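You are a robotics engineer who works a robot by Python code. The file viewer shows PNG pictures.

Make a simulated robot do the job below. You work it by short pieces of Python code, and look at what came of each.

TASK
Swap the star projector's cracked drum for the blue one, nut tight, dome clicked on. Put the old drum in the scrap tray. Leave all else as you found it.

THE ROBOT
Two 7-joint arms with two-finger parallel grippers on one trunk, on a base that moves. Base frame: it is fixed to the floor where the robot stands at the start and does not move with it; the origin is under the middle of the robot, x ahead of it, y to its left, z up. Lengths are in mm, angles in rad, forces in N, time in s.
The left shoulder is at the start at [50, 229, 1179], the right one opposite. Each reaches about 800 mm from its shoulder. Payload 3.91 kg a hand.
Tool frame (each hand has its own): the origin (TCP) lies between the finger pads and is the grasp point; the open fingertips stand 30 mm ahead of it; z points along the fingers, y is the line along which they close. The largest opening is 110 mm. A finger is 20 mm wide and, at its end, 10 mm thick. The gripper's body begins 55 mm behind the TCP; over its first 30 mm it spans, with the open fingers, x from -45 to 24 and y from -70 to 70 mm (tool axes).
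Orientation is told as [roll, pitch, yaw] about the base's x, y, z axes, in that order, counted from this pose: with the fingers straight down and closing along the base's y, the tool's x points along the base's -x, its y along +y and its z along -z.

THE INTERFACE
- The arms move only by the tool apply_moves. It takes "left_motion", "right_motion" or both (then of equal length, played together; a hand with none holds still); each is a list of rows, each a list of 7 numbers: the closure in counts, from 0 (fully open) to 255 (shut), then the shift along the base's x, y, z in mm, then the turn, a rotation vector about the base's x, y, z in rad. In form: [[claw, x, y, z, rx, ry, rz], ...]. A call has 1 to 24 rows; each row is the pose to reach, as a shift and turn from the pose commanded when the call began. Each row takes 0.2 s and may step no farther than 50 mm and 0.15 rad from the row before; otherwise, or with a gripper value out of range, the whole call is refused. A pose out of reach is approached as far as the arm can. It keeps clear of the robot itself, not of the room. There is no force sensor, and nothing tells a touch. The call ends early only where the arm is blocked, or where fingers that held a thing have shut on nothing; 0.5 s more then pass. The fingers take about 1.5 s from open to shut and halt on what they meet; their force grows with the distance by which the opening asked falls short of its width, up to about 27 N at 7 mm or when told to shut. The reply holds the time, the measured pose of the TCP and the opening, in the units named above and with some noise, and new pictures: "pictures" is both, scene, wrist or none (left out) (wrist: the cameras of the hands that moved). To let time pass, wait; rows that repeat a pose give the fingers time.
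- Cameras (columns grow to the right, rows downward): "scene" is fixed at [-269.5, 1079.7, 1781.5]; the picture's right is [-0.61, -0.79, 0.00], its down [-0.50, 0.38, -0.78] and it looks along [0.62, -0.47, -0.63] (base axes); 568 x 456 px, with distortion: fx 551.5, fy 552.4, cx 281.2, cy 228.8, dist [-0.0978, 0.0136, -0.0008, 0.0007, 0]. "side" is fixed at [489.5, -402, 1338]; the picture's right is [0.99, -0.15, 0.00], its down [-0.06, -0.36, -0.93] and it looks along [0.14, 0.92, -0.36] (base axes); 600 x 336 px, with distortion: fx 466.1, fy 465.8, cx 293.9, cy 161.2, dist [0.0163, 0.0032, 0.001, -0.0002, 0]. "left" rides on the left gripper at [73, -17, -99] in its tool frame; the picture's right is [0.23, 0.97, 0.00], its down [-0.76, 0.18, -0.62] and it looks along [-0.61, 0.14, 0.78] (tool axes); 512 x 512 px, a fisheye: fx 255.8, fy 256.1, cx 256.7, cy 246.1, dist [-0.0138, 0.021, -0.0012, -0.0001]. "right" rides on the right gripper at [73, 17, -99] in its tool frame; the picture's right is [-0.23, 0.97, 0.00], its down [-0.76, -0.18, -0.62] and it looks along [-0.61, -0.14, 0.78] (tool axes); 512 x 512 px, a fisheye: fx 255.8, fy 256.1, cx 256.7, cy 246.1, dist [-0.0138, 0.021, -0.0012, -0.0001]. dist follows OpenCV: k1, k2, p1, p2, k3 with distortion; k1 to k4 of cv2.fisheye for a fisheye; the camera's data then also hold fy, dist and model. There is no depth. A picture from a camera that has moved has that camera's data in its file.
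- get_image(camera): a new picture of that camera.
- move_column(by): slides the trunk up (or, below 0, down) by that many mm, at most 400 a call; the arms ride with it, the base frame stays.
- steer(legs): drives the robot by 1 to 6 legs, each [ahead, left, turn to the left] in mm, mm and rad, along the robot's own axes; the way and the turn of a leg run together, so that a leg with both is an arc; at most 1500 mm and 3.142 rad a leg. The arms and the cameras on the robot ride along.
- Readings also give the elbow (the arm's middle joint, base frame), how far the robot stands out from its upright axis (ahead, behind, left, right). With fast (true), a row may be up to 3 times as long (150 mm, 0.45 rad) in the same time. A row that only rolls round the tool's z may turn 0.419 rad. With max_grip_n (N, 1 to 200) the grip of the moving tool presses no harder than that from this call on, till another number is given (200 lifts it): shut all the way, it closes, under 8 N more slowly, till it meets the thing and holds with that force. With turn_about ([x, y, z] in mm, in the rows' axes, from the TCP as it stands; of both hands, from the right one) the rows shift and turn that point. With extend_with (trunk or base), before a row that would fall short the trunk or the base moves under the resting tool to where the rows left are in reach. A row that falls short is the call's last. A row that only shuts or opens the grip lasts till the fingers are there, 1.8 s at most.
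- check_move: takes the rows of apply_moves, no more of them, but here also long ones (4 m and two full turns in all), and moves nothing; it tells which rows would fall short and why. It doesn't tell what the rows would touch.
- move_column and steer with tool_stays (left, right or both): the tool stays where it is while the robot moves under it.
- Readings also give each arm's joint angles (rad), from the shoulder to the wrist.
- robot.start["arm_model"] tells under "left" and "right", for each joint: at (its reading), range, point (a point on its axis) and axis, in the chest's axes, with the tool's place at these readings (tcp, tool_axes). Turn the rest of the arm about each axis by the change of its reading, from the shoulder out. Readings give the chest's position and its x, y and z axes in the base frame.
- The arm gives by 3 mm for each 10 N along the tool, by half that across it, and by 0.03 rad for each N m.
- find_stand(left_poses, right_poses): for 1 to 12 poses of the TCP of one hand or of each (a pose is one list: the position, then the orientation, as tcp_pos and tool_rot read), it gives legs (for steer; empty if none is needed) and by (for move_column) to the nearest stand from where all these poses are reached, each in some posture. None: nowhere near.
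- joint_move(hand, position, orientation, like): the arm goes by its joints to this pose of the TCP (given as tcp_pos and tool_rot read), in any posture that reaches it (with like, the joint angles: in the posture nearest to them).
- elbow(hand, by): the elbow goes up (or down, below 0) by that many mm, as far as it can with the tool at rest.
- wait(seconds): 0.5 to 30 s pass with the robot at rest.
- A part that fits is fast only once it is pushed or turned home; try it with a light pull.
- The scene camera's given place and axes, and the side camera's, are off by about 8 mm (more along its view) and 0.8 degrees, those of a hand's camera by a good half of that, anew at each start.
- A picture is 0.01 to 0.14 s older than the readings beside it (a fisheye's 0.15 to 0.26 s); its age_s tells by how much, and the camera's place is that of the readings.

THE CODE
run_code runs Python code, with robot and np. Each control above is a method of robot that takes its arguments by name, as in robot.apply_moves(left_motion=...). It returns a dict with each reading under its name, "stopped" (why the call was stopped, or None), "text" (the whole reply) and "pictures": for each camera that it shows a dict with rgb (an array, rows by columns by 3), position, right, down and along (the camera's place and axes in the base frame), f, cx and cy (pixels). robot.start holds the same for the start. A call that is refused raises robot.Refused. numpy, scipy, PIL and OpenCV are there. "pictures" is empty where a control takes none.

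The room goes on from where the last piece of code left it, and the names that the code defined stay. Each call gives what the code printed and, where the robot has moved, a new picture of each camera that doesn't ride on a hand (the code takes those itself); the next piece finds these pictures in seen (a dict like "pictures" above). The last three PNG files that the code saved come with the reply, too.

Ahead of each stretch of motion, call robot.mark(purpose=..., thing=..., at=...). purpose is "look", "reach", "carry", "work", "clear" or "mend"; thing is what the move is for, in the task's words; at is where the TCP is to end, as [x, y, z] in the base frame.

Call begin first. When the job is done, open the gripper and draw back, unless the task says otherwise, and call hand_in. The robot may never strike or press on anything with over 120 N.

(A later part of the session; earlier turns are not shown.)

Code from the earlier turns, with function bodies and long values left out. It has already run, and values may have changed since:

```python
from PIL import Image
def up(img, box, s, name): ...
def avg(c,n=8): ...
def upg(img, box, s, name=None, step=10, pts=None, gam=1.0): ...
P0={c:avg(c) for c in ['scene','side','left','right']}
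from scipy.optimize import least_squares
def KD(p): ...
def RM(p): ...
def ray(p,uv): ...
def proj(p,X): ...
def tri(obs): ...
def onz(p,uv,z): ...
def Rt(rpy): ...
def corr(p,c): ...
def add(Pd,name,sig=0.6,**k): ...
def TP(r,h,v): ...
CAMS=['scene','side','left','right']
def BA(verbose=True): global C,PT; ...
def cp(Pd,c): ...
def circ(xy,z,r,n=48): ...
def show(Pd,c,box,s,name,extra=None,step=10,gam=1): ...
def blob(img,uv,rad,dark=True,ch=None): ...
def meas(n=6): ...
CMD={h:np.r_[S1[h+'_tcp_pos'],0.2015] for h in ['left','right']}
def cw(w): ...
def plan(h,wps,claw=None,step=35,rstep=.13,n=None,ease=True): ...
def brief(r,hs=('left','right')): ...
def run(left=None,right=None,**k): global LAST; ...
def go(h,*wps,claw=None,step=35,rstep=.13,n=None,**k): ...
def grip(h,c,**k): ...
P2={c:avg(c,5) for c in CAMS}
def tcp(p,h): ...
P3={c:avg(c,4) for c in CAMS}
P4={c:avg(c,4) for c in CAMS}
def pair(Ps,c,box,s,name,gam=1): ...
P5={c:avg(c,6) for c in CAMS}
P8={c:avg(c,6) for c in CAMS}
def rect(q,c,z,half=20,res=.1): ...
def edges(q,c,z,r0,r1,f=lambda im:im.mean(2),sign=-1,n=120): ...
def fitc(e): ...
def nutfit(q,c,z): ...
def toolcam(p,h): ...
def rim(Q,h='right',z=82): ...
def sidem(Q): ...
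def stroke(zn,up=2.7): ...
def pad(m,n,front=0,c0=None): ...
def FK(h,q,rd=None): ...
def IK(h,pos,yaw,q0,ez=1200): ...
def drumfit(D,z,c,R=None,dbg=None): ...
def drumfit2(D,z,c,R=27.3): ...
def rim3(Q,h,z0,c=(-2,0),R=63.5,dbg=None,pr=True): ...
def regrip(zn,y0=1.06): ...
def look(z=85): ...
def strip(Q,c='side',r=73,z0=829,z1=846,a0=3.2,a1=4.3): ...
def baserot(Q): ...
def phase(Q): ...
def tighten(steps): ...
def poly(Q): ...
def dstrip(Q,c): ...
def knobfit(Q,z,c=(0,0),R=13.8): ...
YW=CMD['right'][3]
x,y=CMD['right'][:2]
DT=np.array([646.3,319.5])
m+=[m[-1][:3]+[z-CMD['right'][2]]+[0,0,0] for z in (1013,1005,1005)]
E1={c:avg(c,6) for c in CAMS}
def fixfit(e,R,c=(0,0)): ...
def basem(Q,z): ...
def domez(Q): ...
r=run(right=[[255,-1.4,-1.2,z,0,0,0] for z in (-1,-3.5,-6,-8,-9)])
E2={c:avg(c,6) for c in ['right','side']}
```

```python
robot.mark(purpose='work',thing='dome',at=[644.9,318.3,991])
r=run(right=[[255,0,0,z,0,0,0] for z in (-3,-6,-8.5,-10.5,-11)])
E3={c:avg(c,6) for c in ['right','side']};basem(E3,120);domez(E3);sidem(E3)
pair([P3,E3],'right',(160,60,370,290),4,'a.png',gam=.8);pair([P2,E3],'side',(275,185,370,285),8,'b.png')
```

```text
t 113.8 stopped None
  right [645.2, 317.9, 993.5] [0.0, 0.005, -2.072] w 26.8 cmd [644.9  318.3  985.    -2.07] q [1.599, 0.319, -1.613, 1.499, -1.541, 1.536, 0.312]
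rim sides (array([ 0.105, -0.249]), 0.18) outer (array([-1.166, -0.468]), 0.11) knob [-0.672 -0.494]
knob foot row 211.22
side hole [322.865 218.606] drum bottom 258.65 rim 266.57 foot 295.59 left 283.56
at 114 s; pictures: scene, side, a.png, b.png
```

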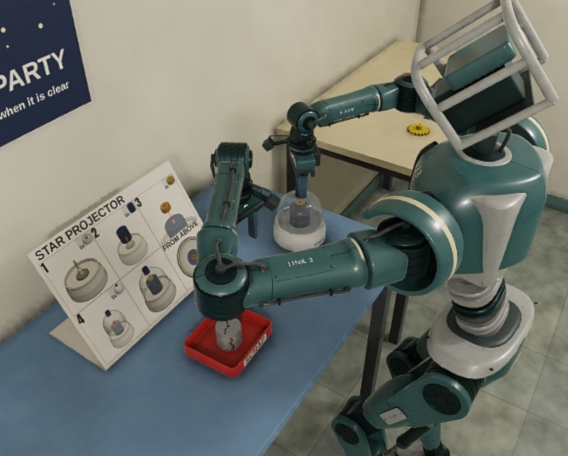

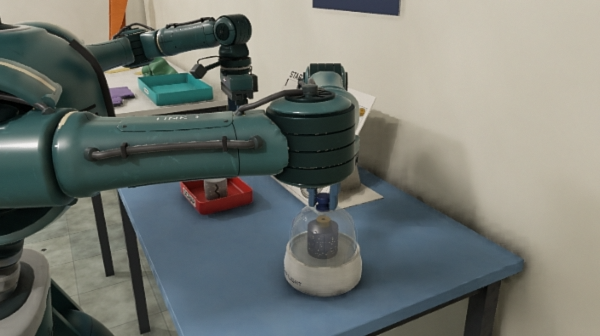

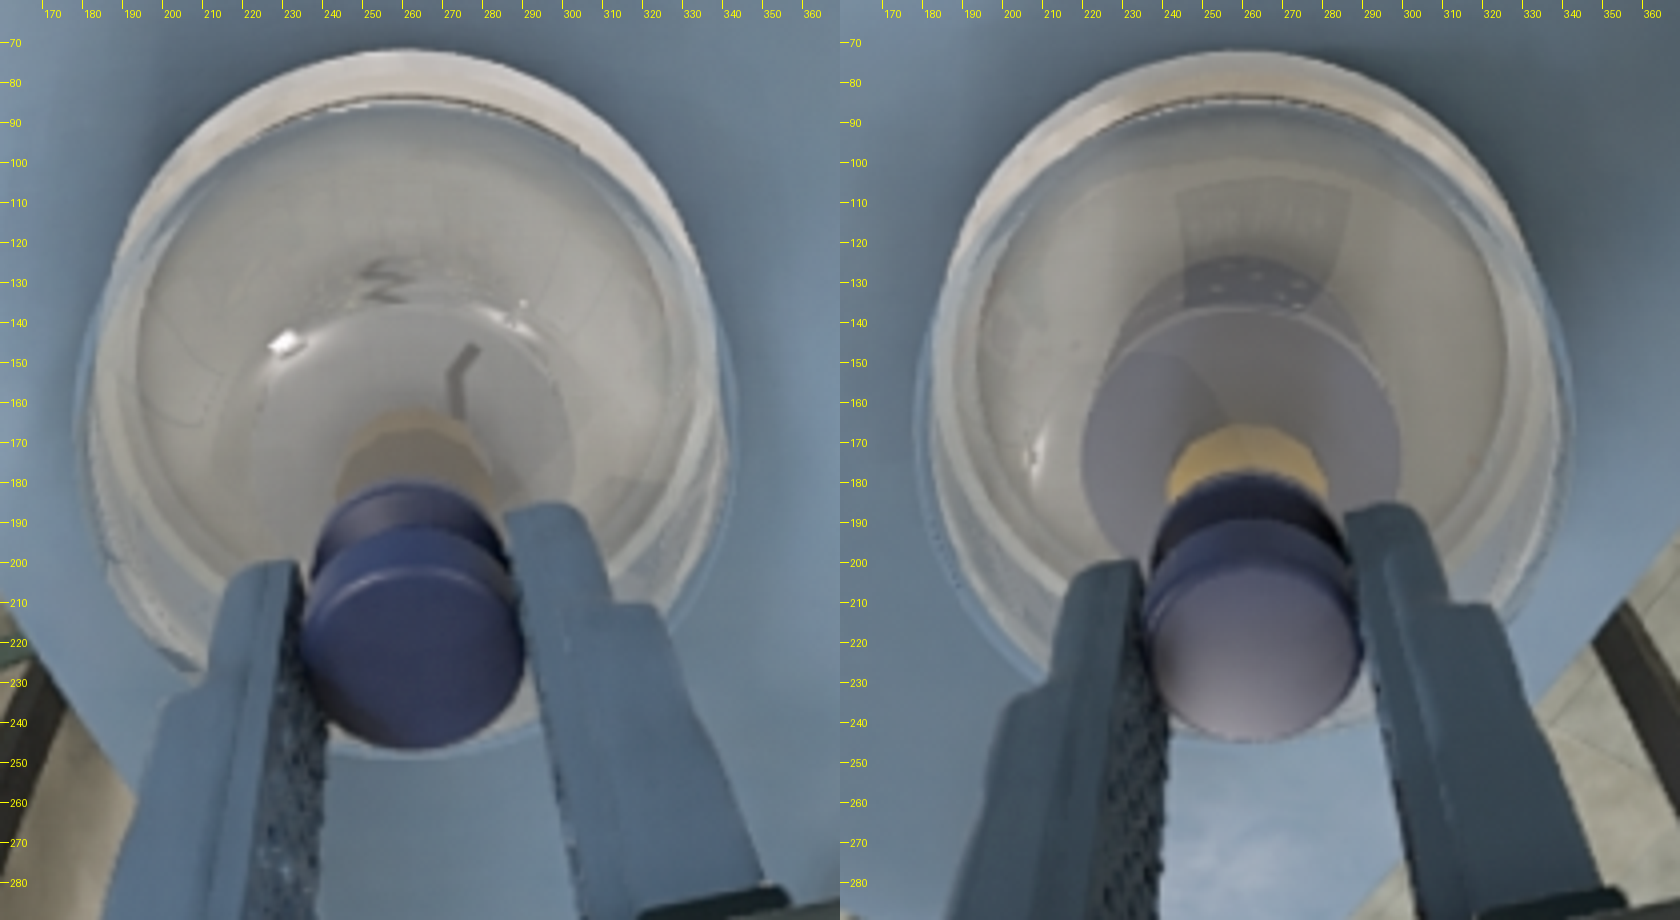

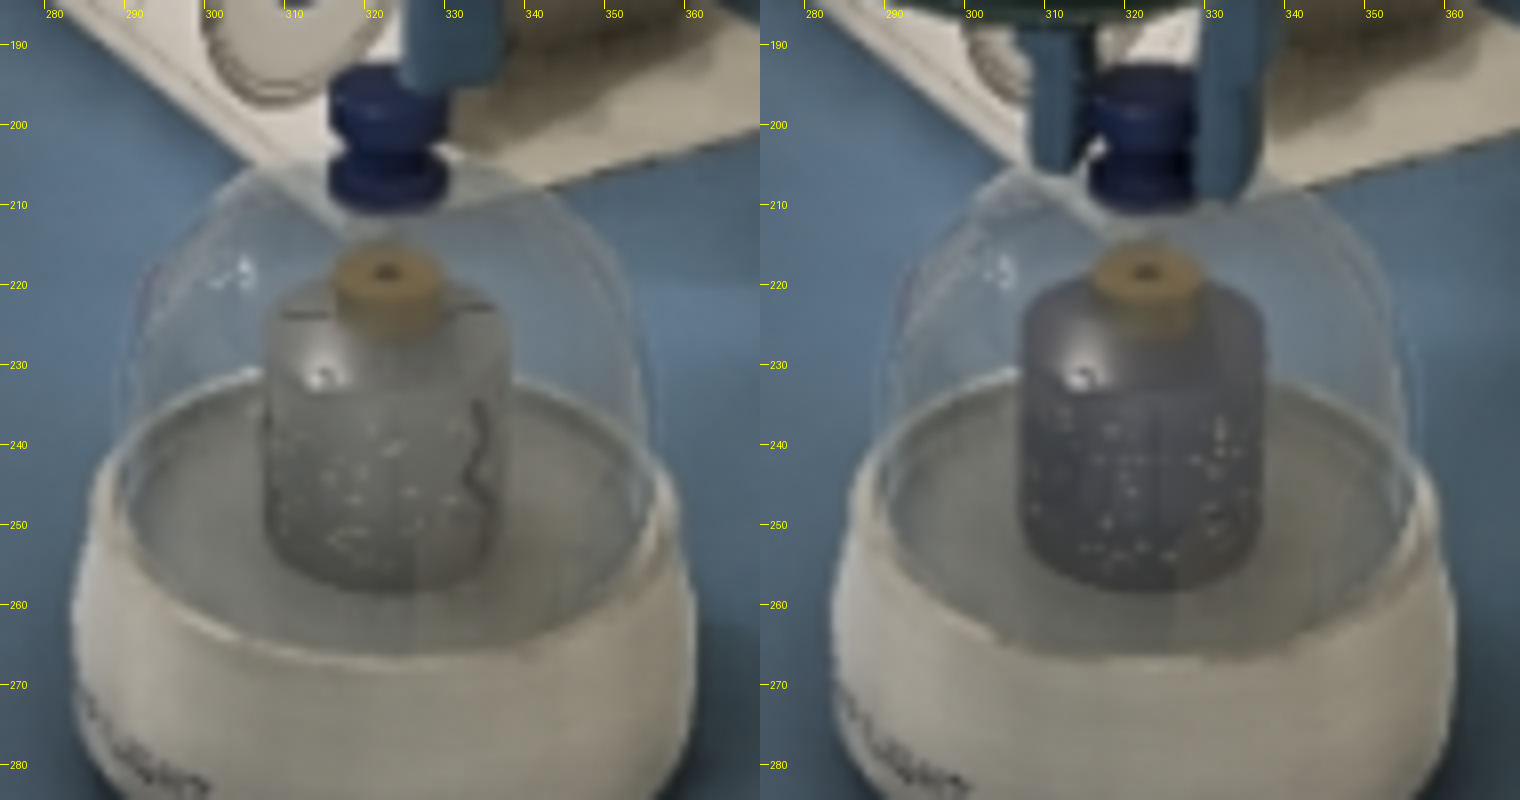

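```python
robot.mark(purpose='work',thing='dome',at=[644.9,318.3,993.7])
r=run(right=[[255,0,0,z,0,0,0] for z in (4.5,7.2,8.7,8.7)])
E4={c:avg(c,6) for c in ['right','side']};basem(E4,120);domez(E4);sidem(E4);print(tcp(E3['right'],'right')[0],tcp(E4['right'],'right')[0])
pair([E3,E4],'side',(275,185,370,305),8,'b.png')
```

```text
t 114.7 stopped None
  right [645.2, 317.8, 993.5] [0.0, 0.005, -2.072] w 27.0 cmd [644.9  318.3  993.7   -2.07] q [1.6, 0.323, -1.611, 1.508, -1.541, 1.536, 0.318]
rim sides (array([-0.029, -0.253]), 0.15) outer (array([-1.258, -0.518]), 0.1) knob [-0.677 -0.481]
knob foot row 211.21
side hole [322.696 218.607] drum bottom 258.62 rim 266.52 foot 295.59 left 283.56
[646.332 317.871 991.391] [646.326 317.856 991.402]
at 115 s; pictures: scene, side, b.png
```

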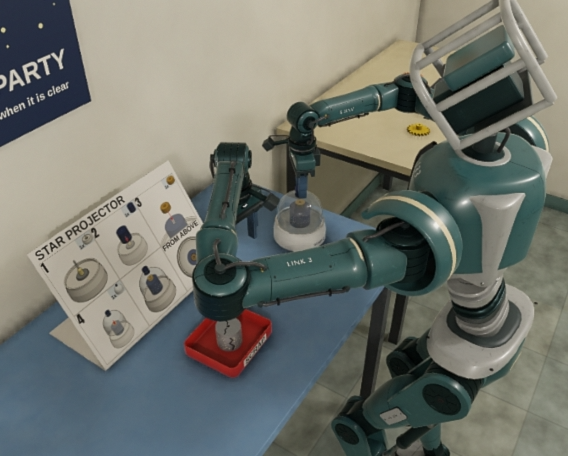

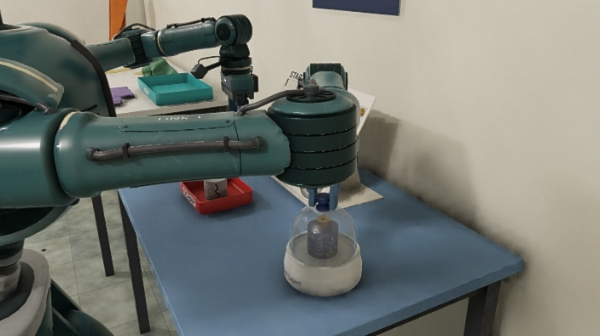

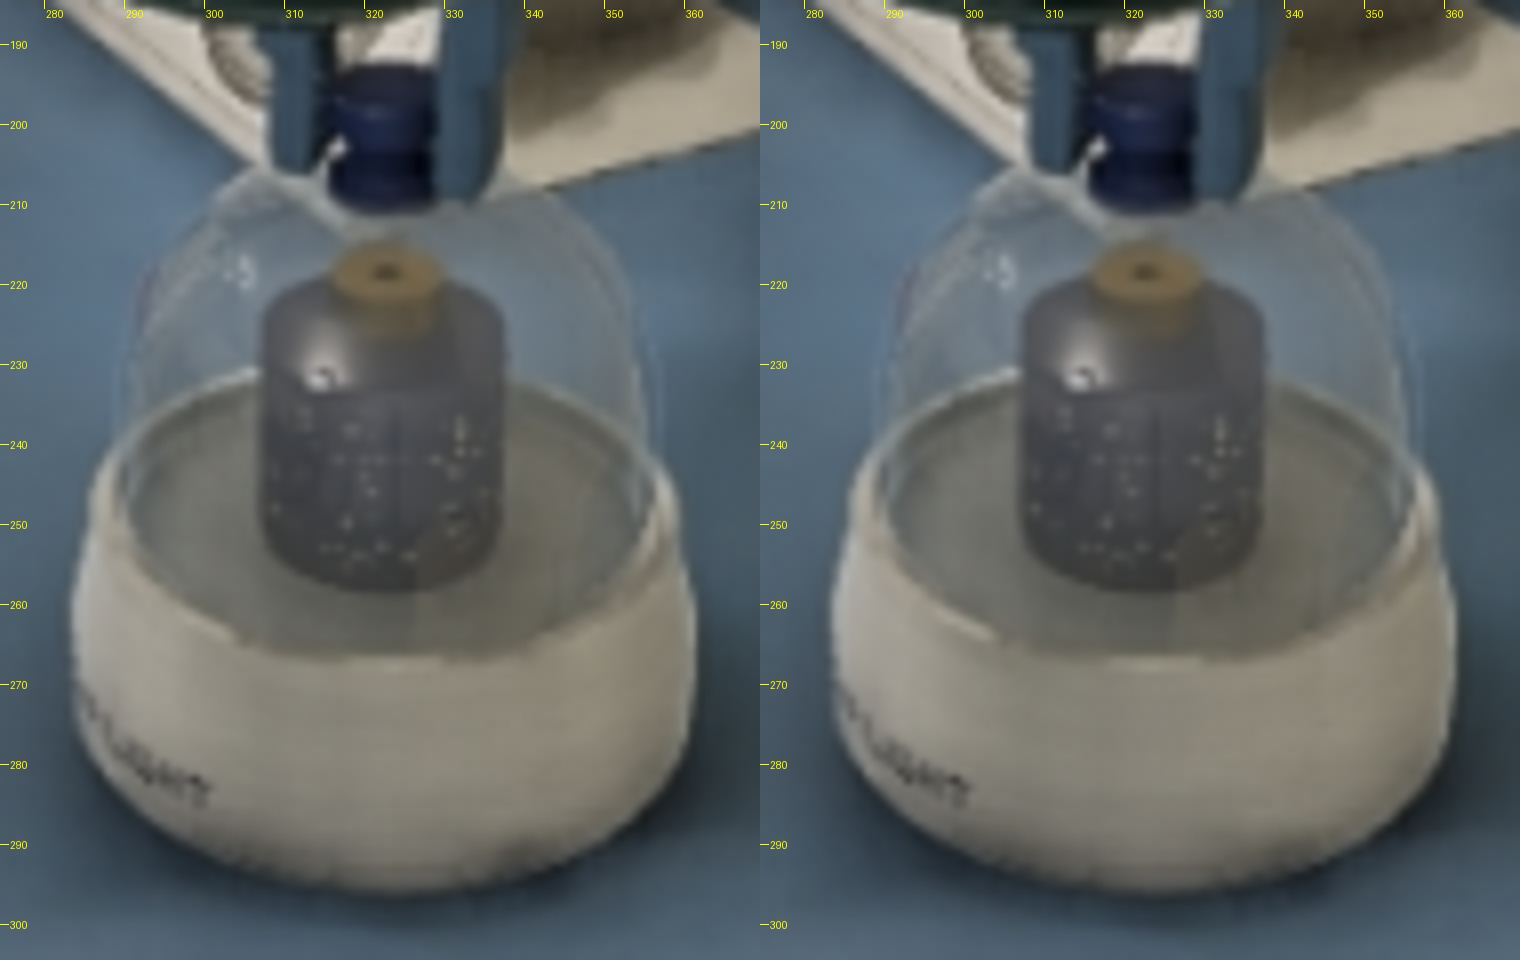

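```python
robot.mark(purpose='clear',thing='dome',at=[560,200,1100])
r=grip('right',cw(56))
E5={c:avg(c,6) for c in ['right','side']};basem(E5,120);domez(E5);print(tcp(E5['right'],'right')[0])
pair([E4,E5],'right',(215,150,310,255),8,'a.png',gam=.8)
```

```text
t 115.5 stopped None
  right [643.7, 316.5, 994.4] [0.0, 0.005, -2.072] w 55.9 cmd [644.9  318.3  993.7   -2.07] q [1.604, 0.325, -1.609, 1.51, -1.538, 1.539, 0.318]
rim sides (array([3.566, 0.112]), 0.5) outer (array([-0.194, -0.449]), 0.07) knob [2.664 0.551]
knob foot row 211.21
[645.434 317.357 995.38 ]
at 116 s; pictures: scene, side, a.png
```

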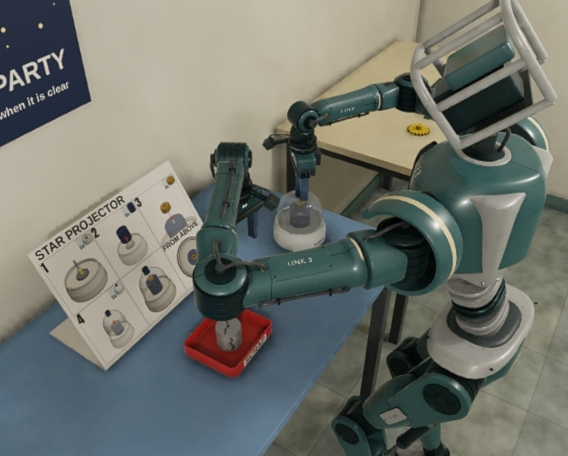

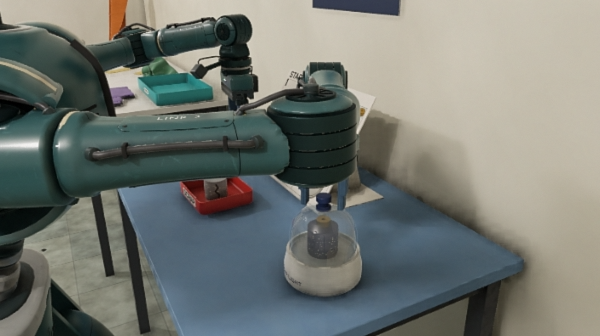

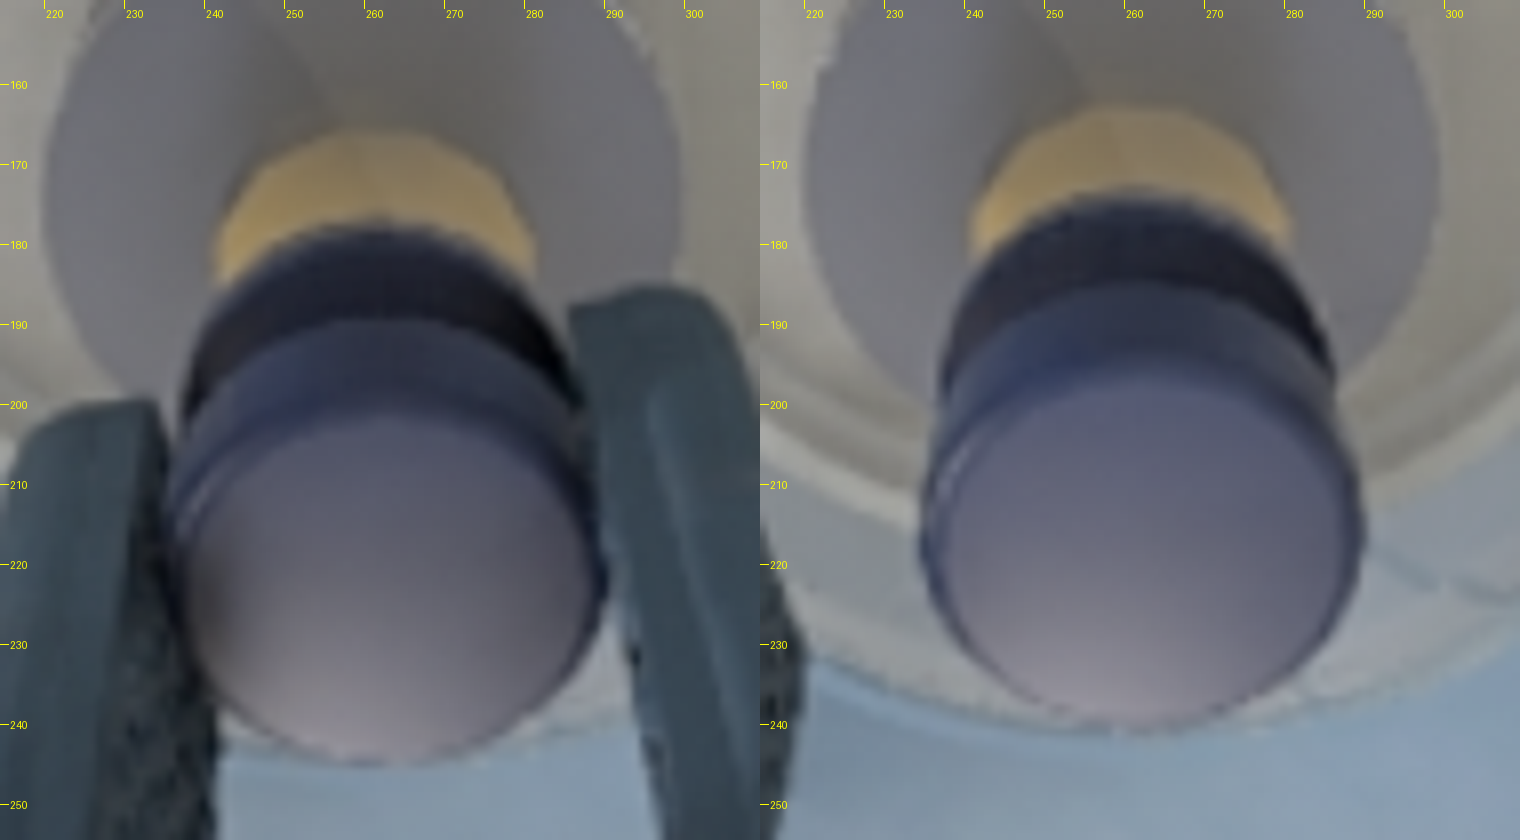

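```python
robot.mark(purpose='clear',thing='dome',at=[560,270,1120])
m=plan('right',[[644.9,318.3,1035,YW],[625,306,1075,YW],[560,270,1120,YW]],claw=0,step=34)
print(robot.check_move(right_motion=m)['text'])
r=run(right=m)
F={c:avg(c,6) for c in CAMS};domez(F);sidem(F);baserot(F)
pair([P0,F],'side',(165,150,395,320),4,'a.png');Image.fromarray(F['left']['rgb']).resize((1024,1024),Image.BICUBIC).save('b.png')
```

```text
every row is in reach
t 117.2 stopped None
  right [558.6, 268.3, 1121.2] [0.001, 0.003, -2.072] w 110.0 cmd [ 560.    270.   1120.     -2.07] q [1.812, 0.489, -1.431, 1.868, -1.29, 1.744, 0.552]
knob foot row 211.23
side hole [322.734 218.618] drum bottom 258.67 rim 266.53 foot 295.66 left 283.56
base turned deg 0.0 score 0.98
at 117 s; pictures: scene, side, a.png, b.png
```

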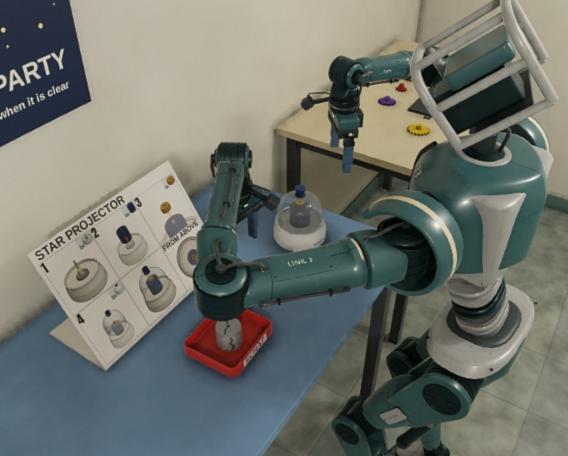

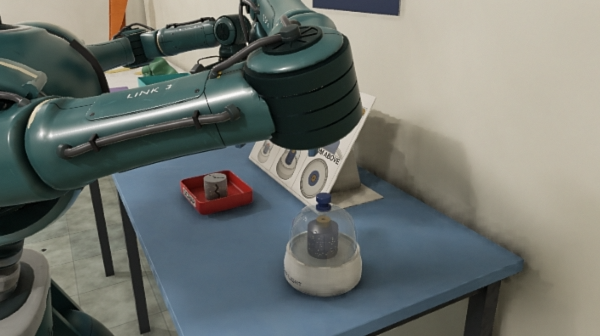

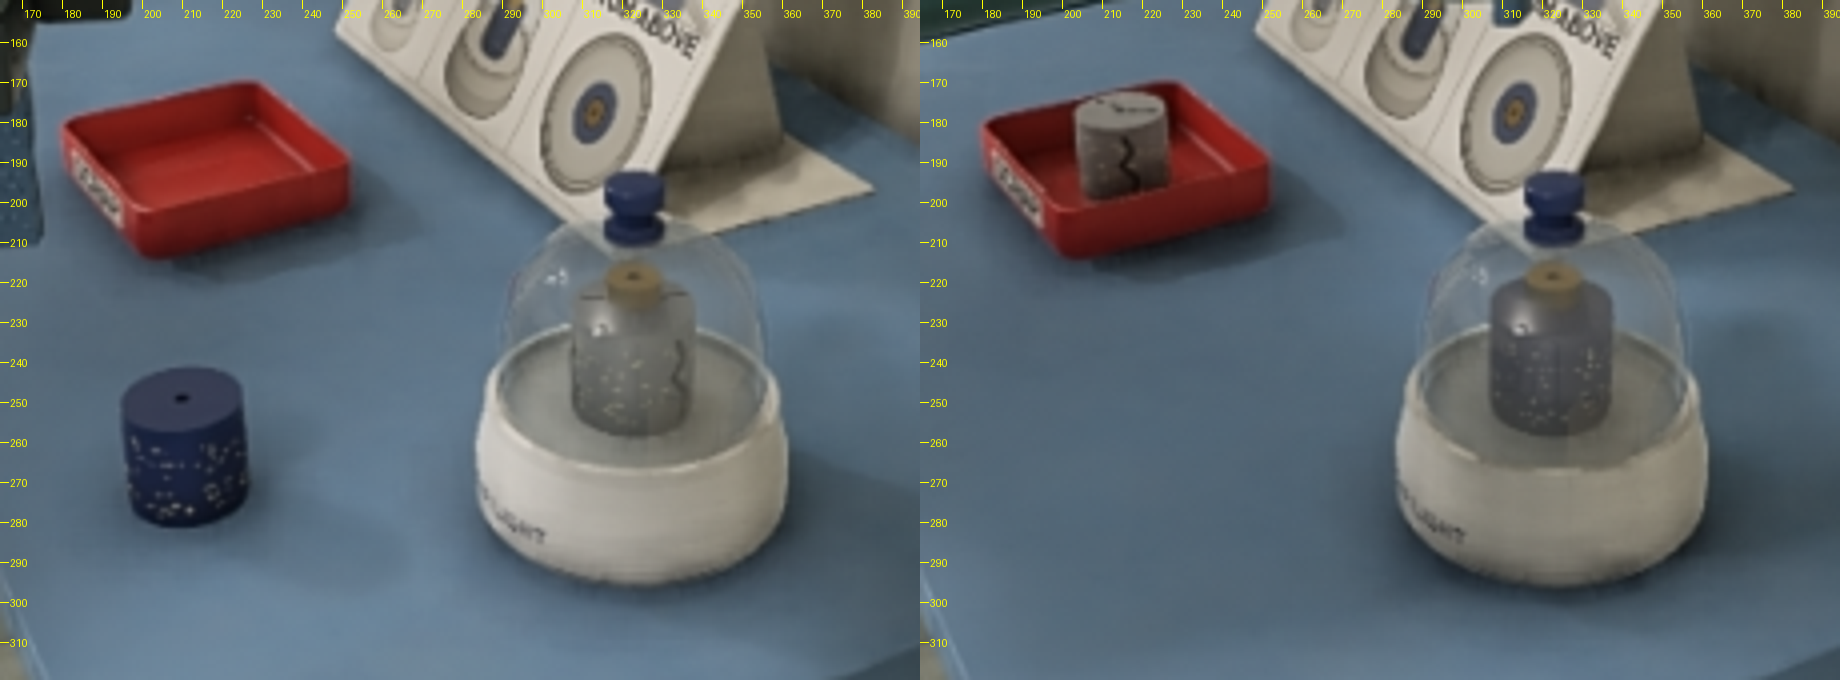

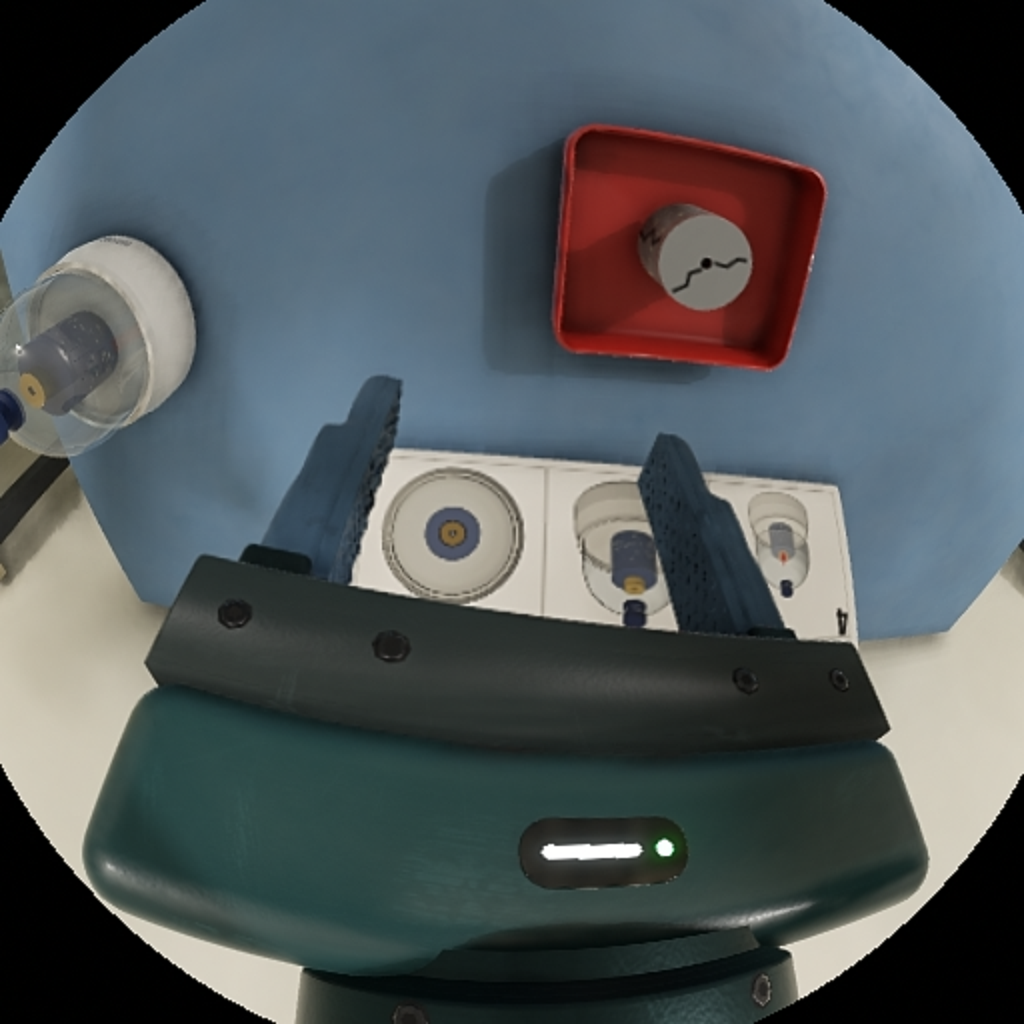

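Request:
hand_in()

```text
Handed in.
```

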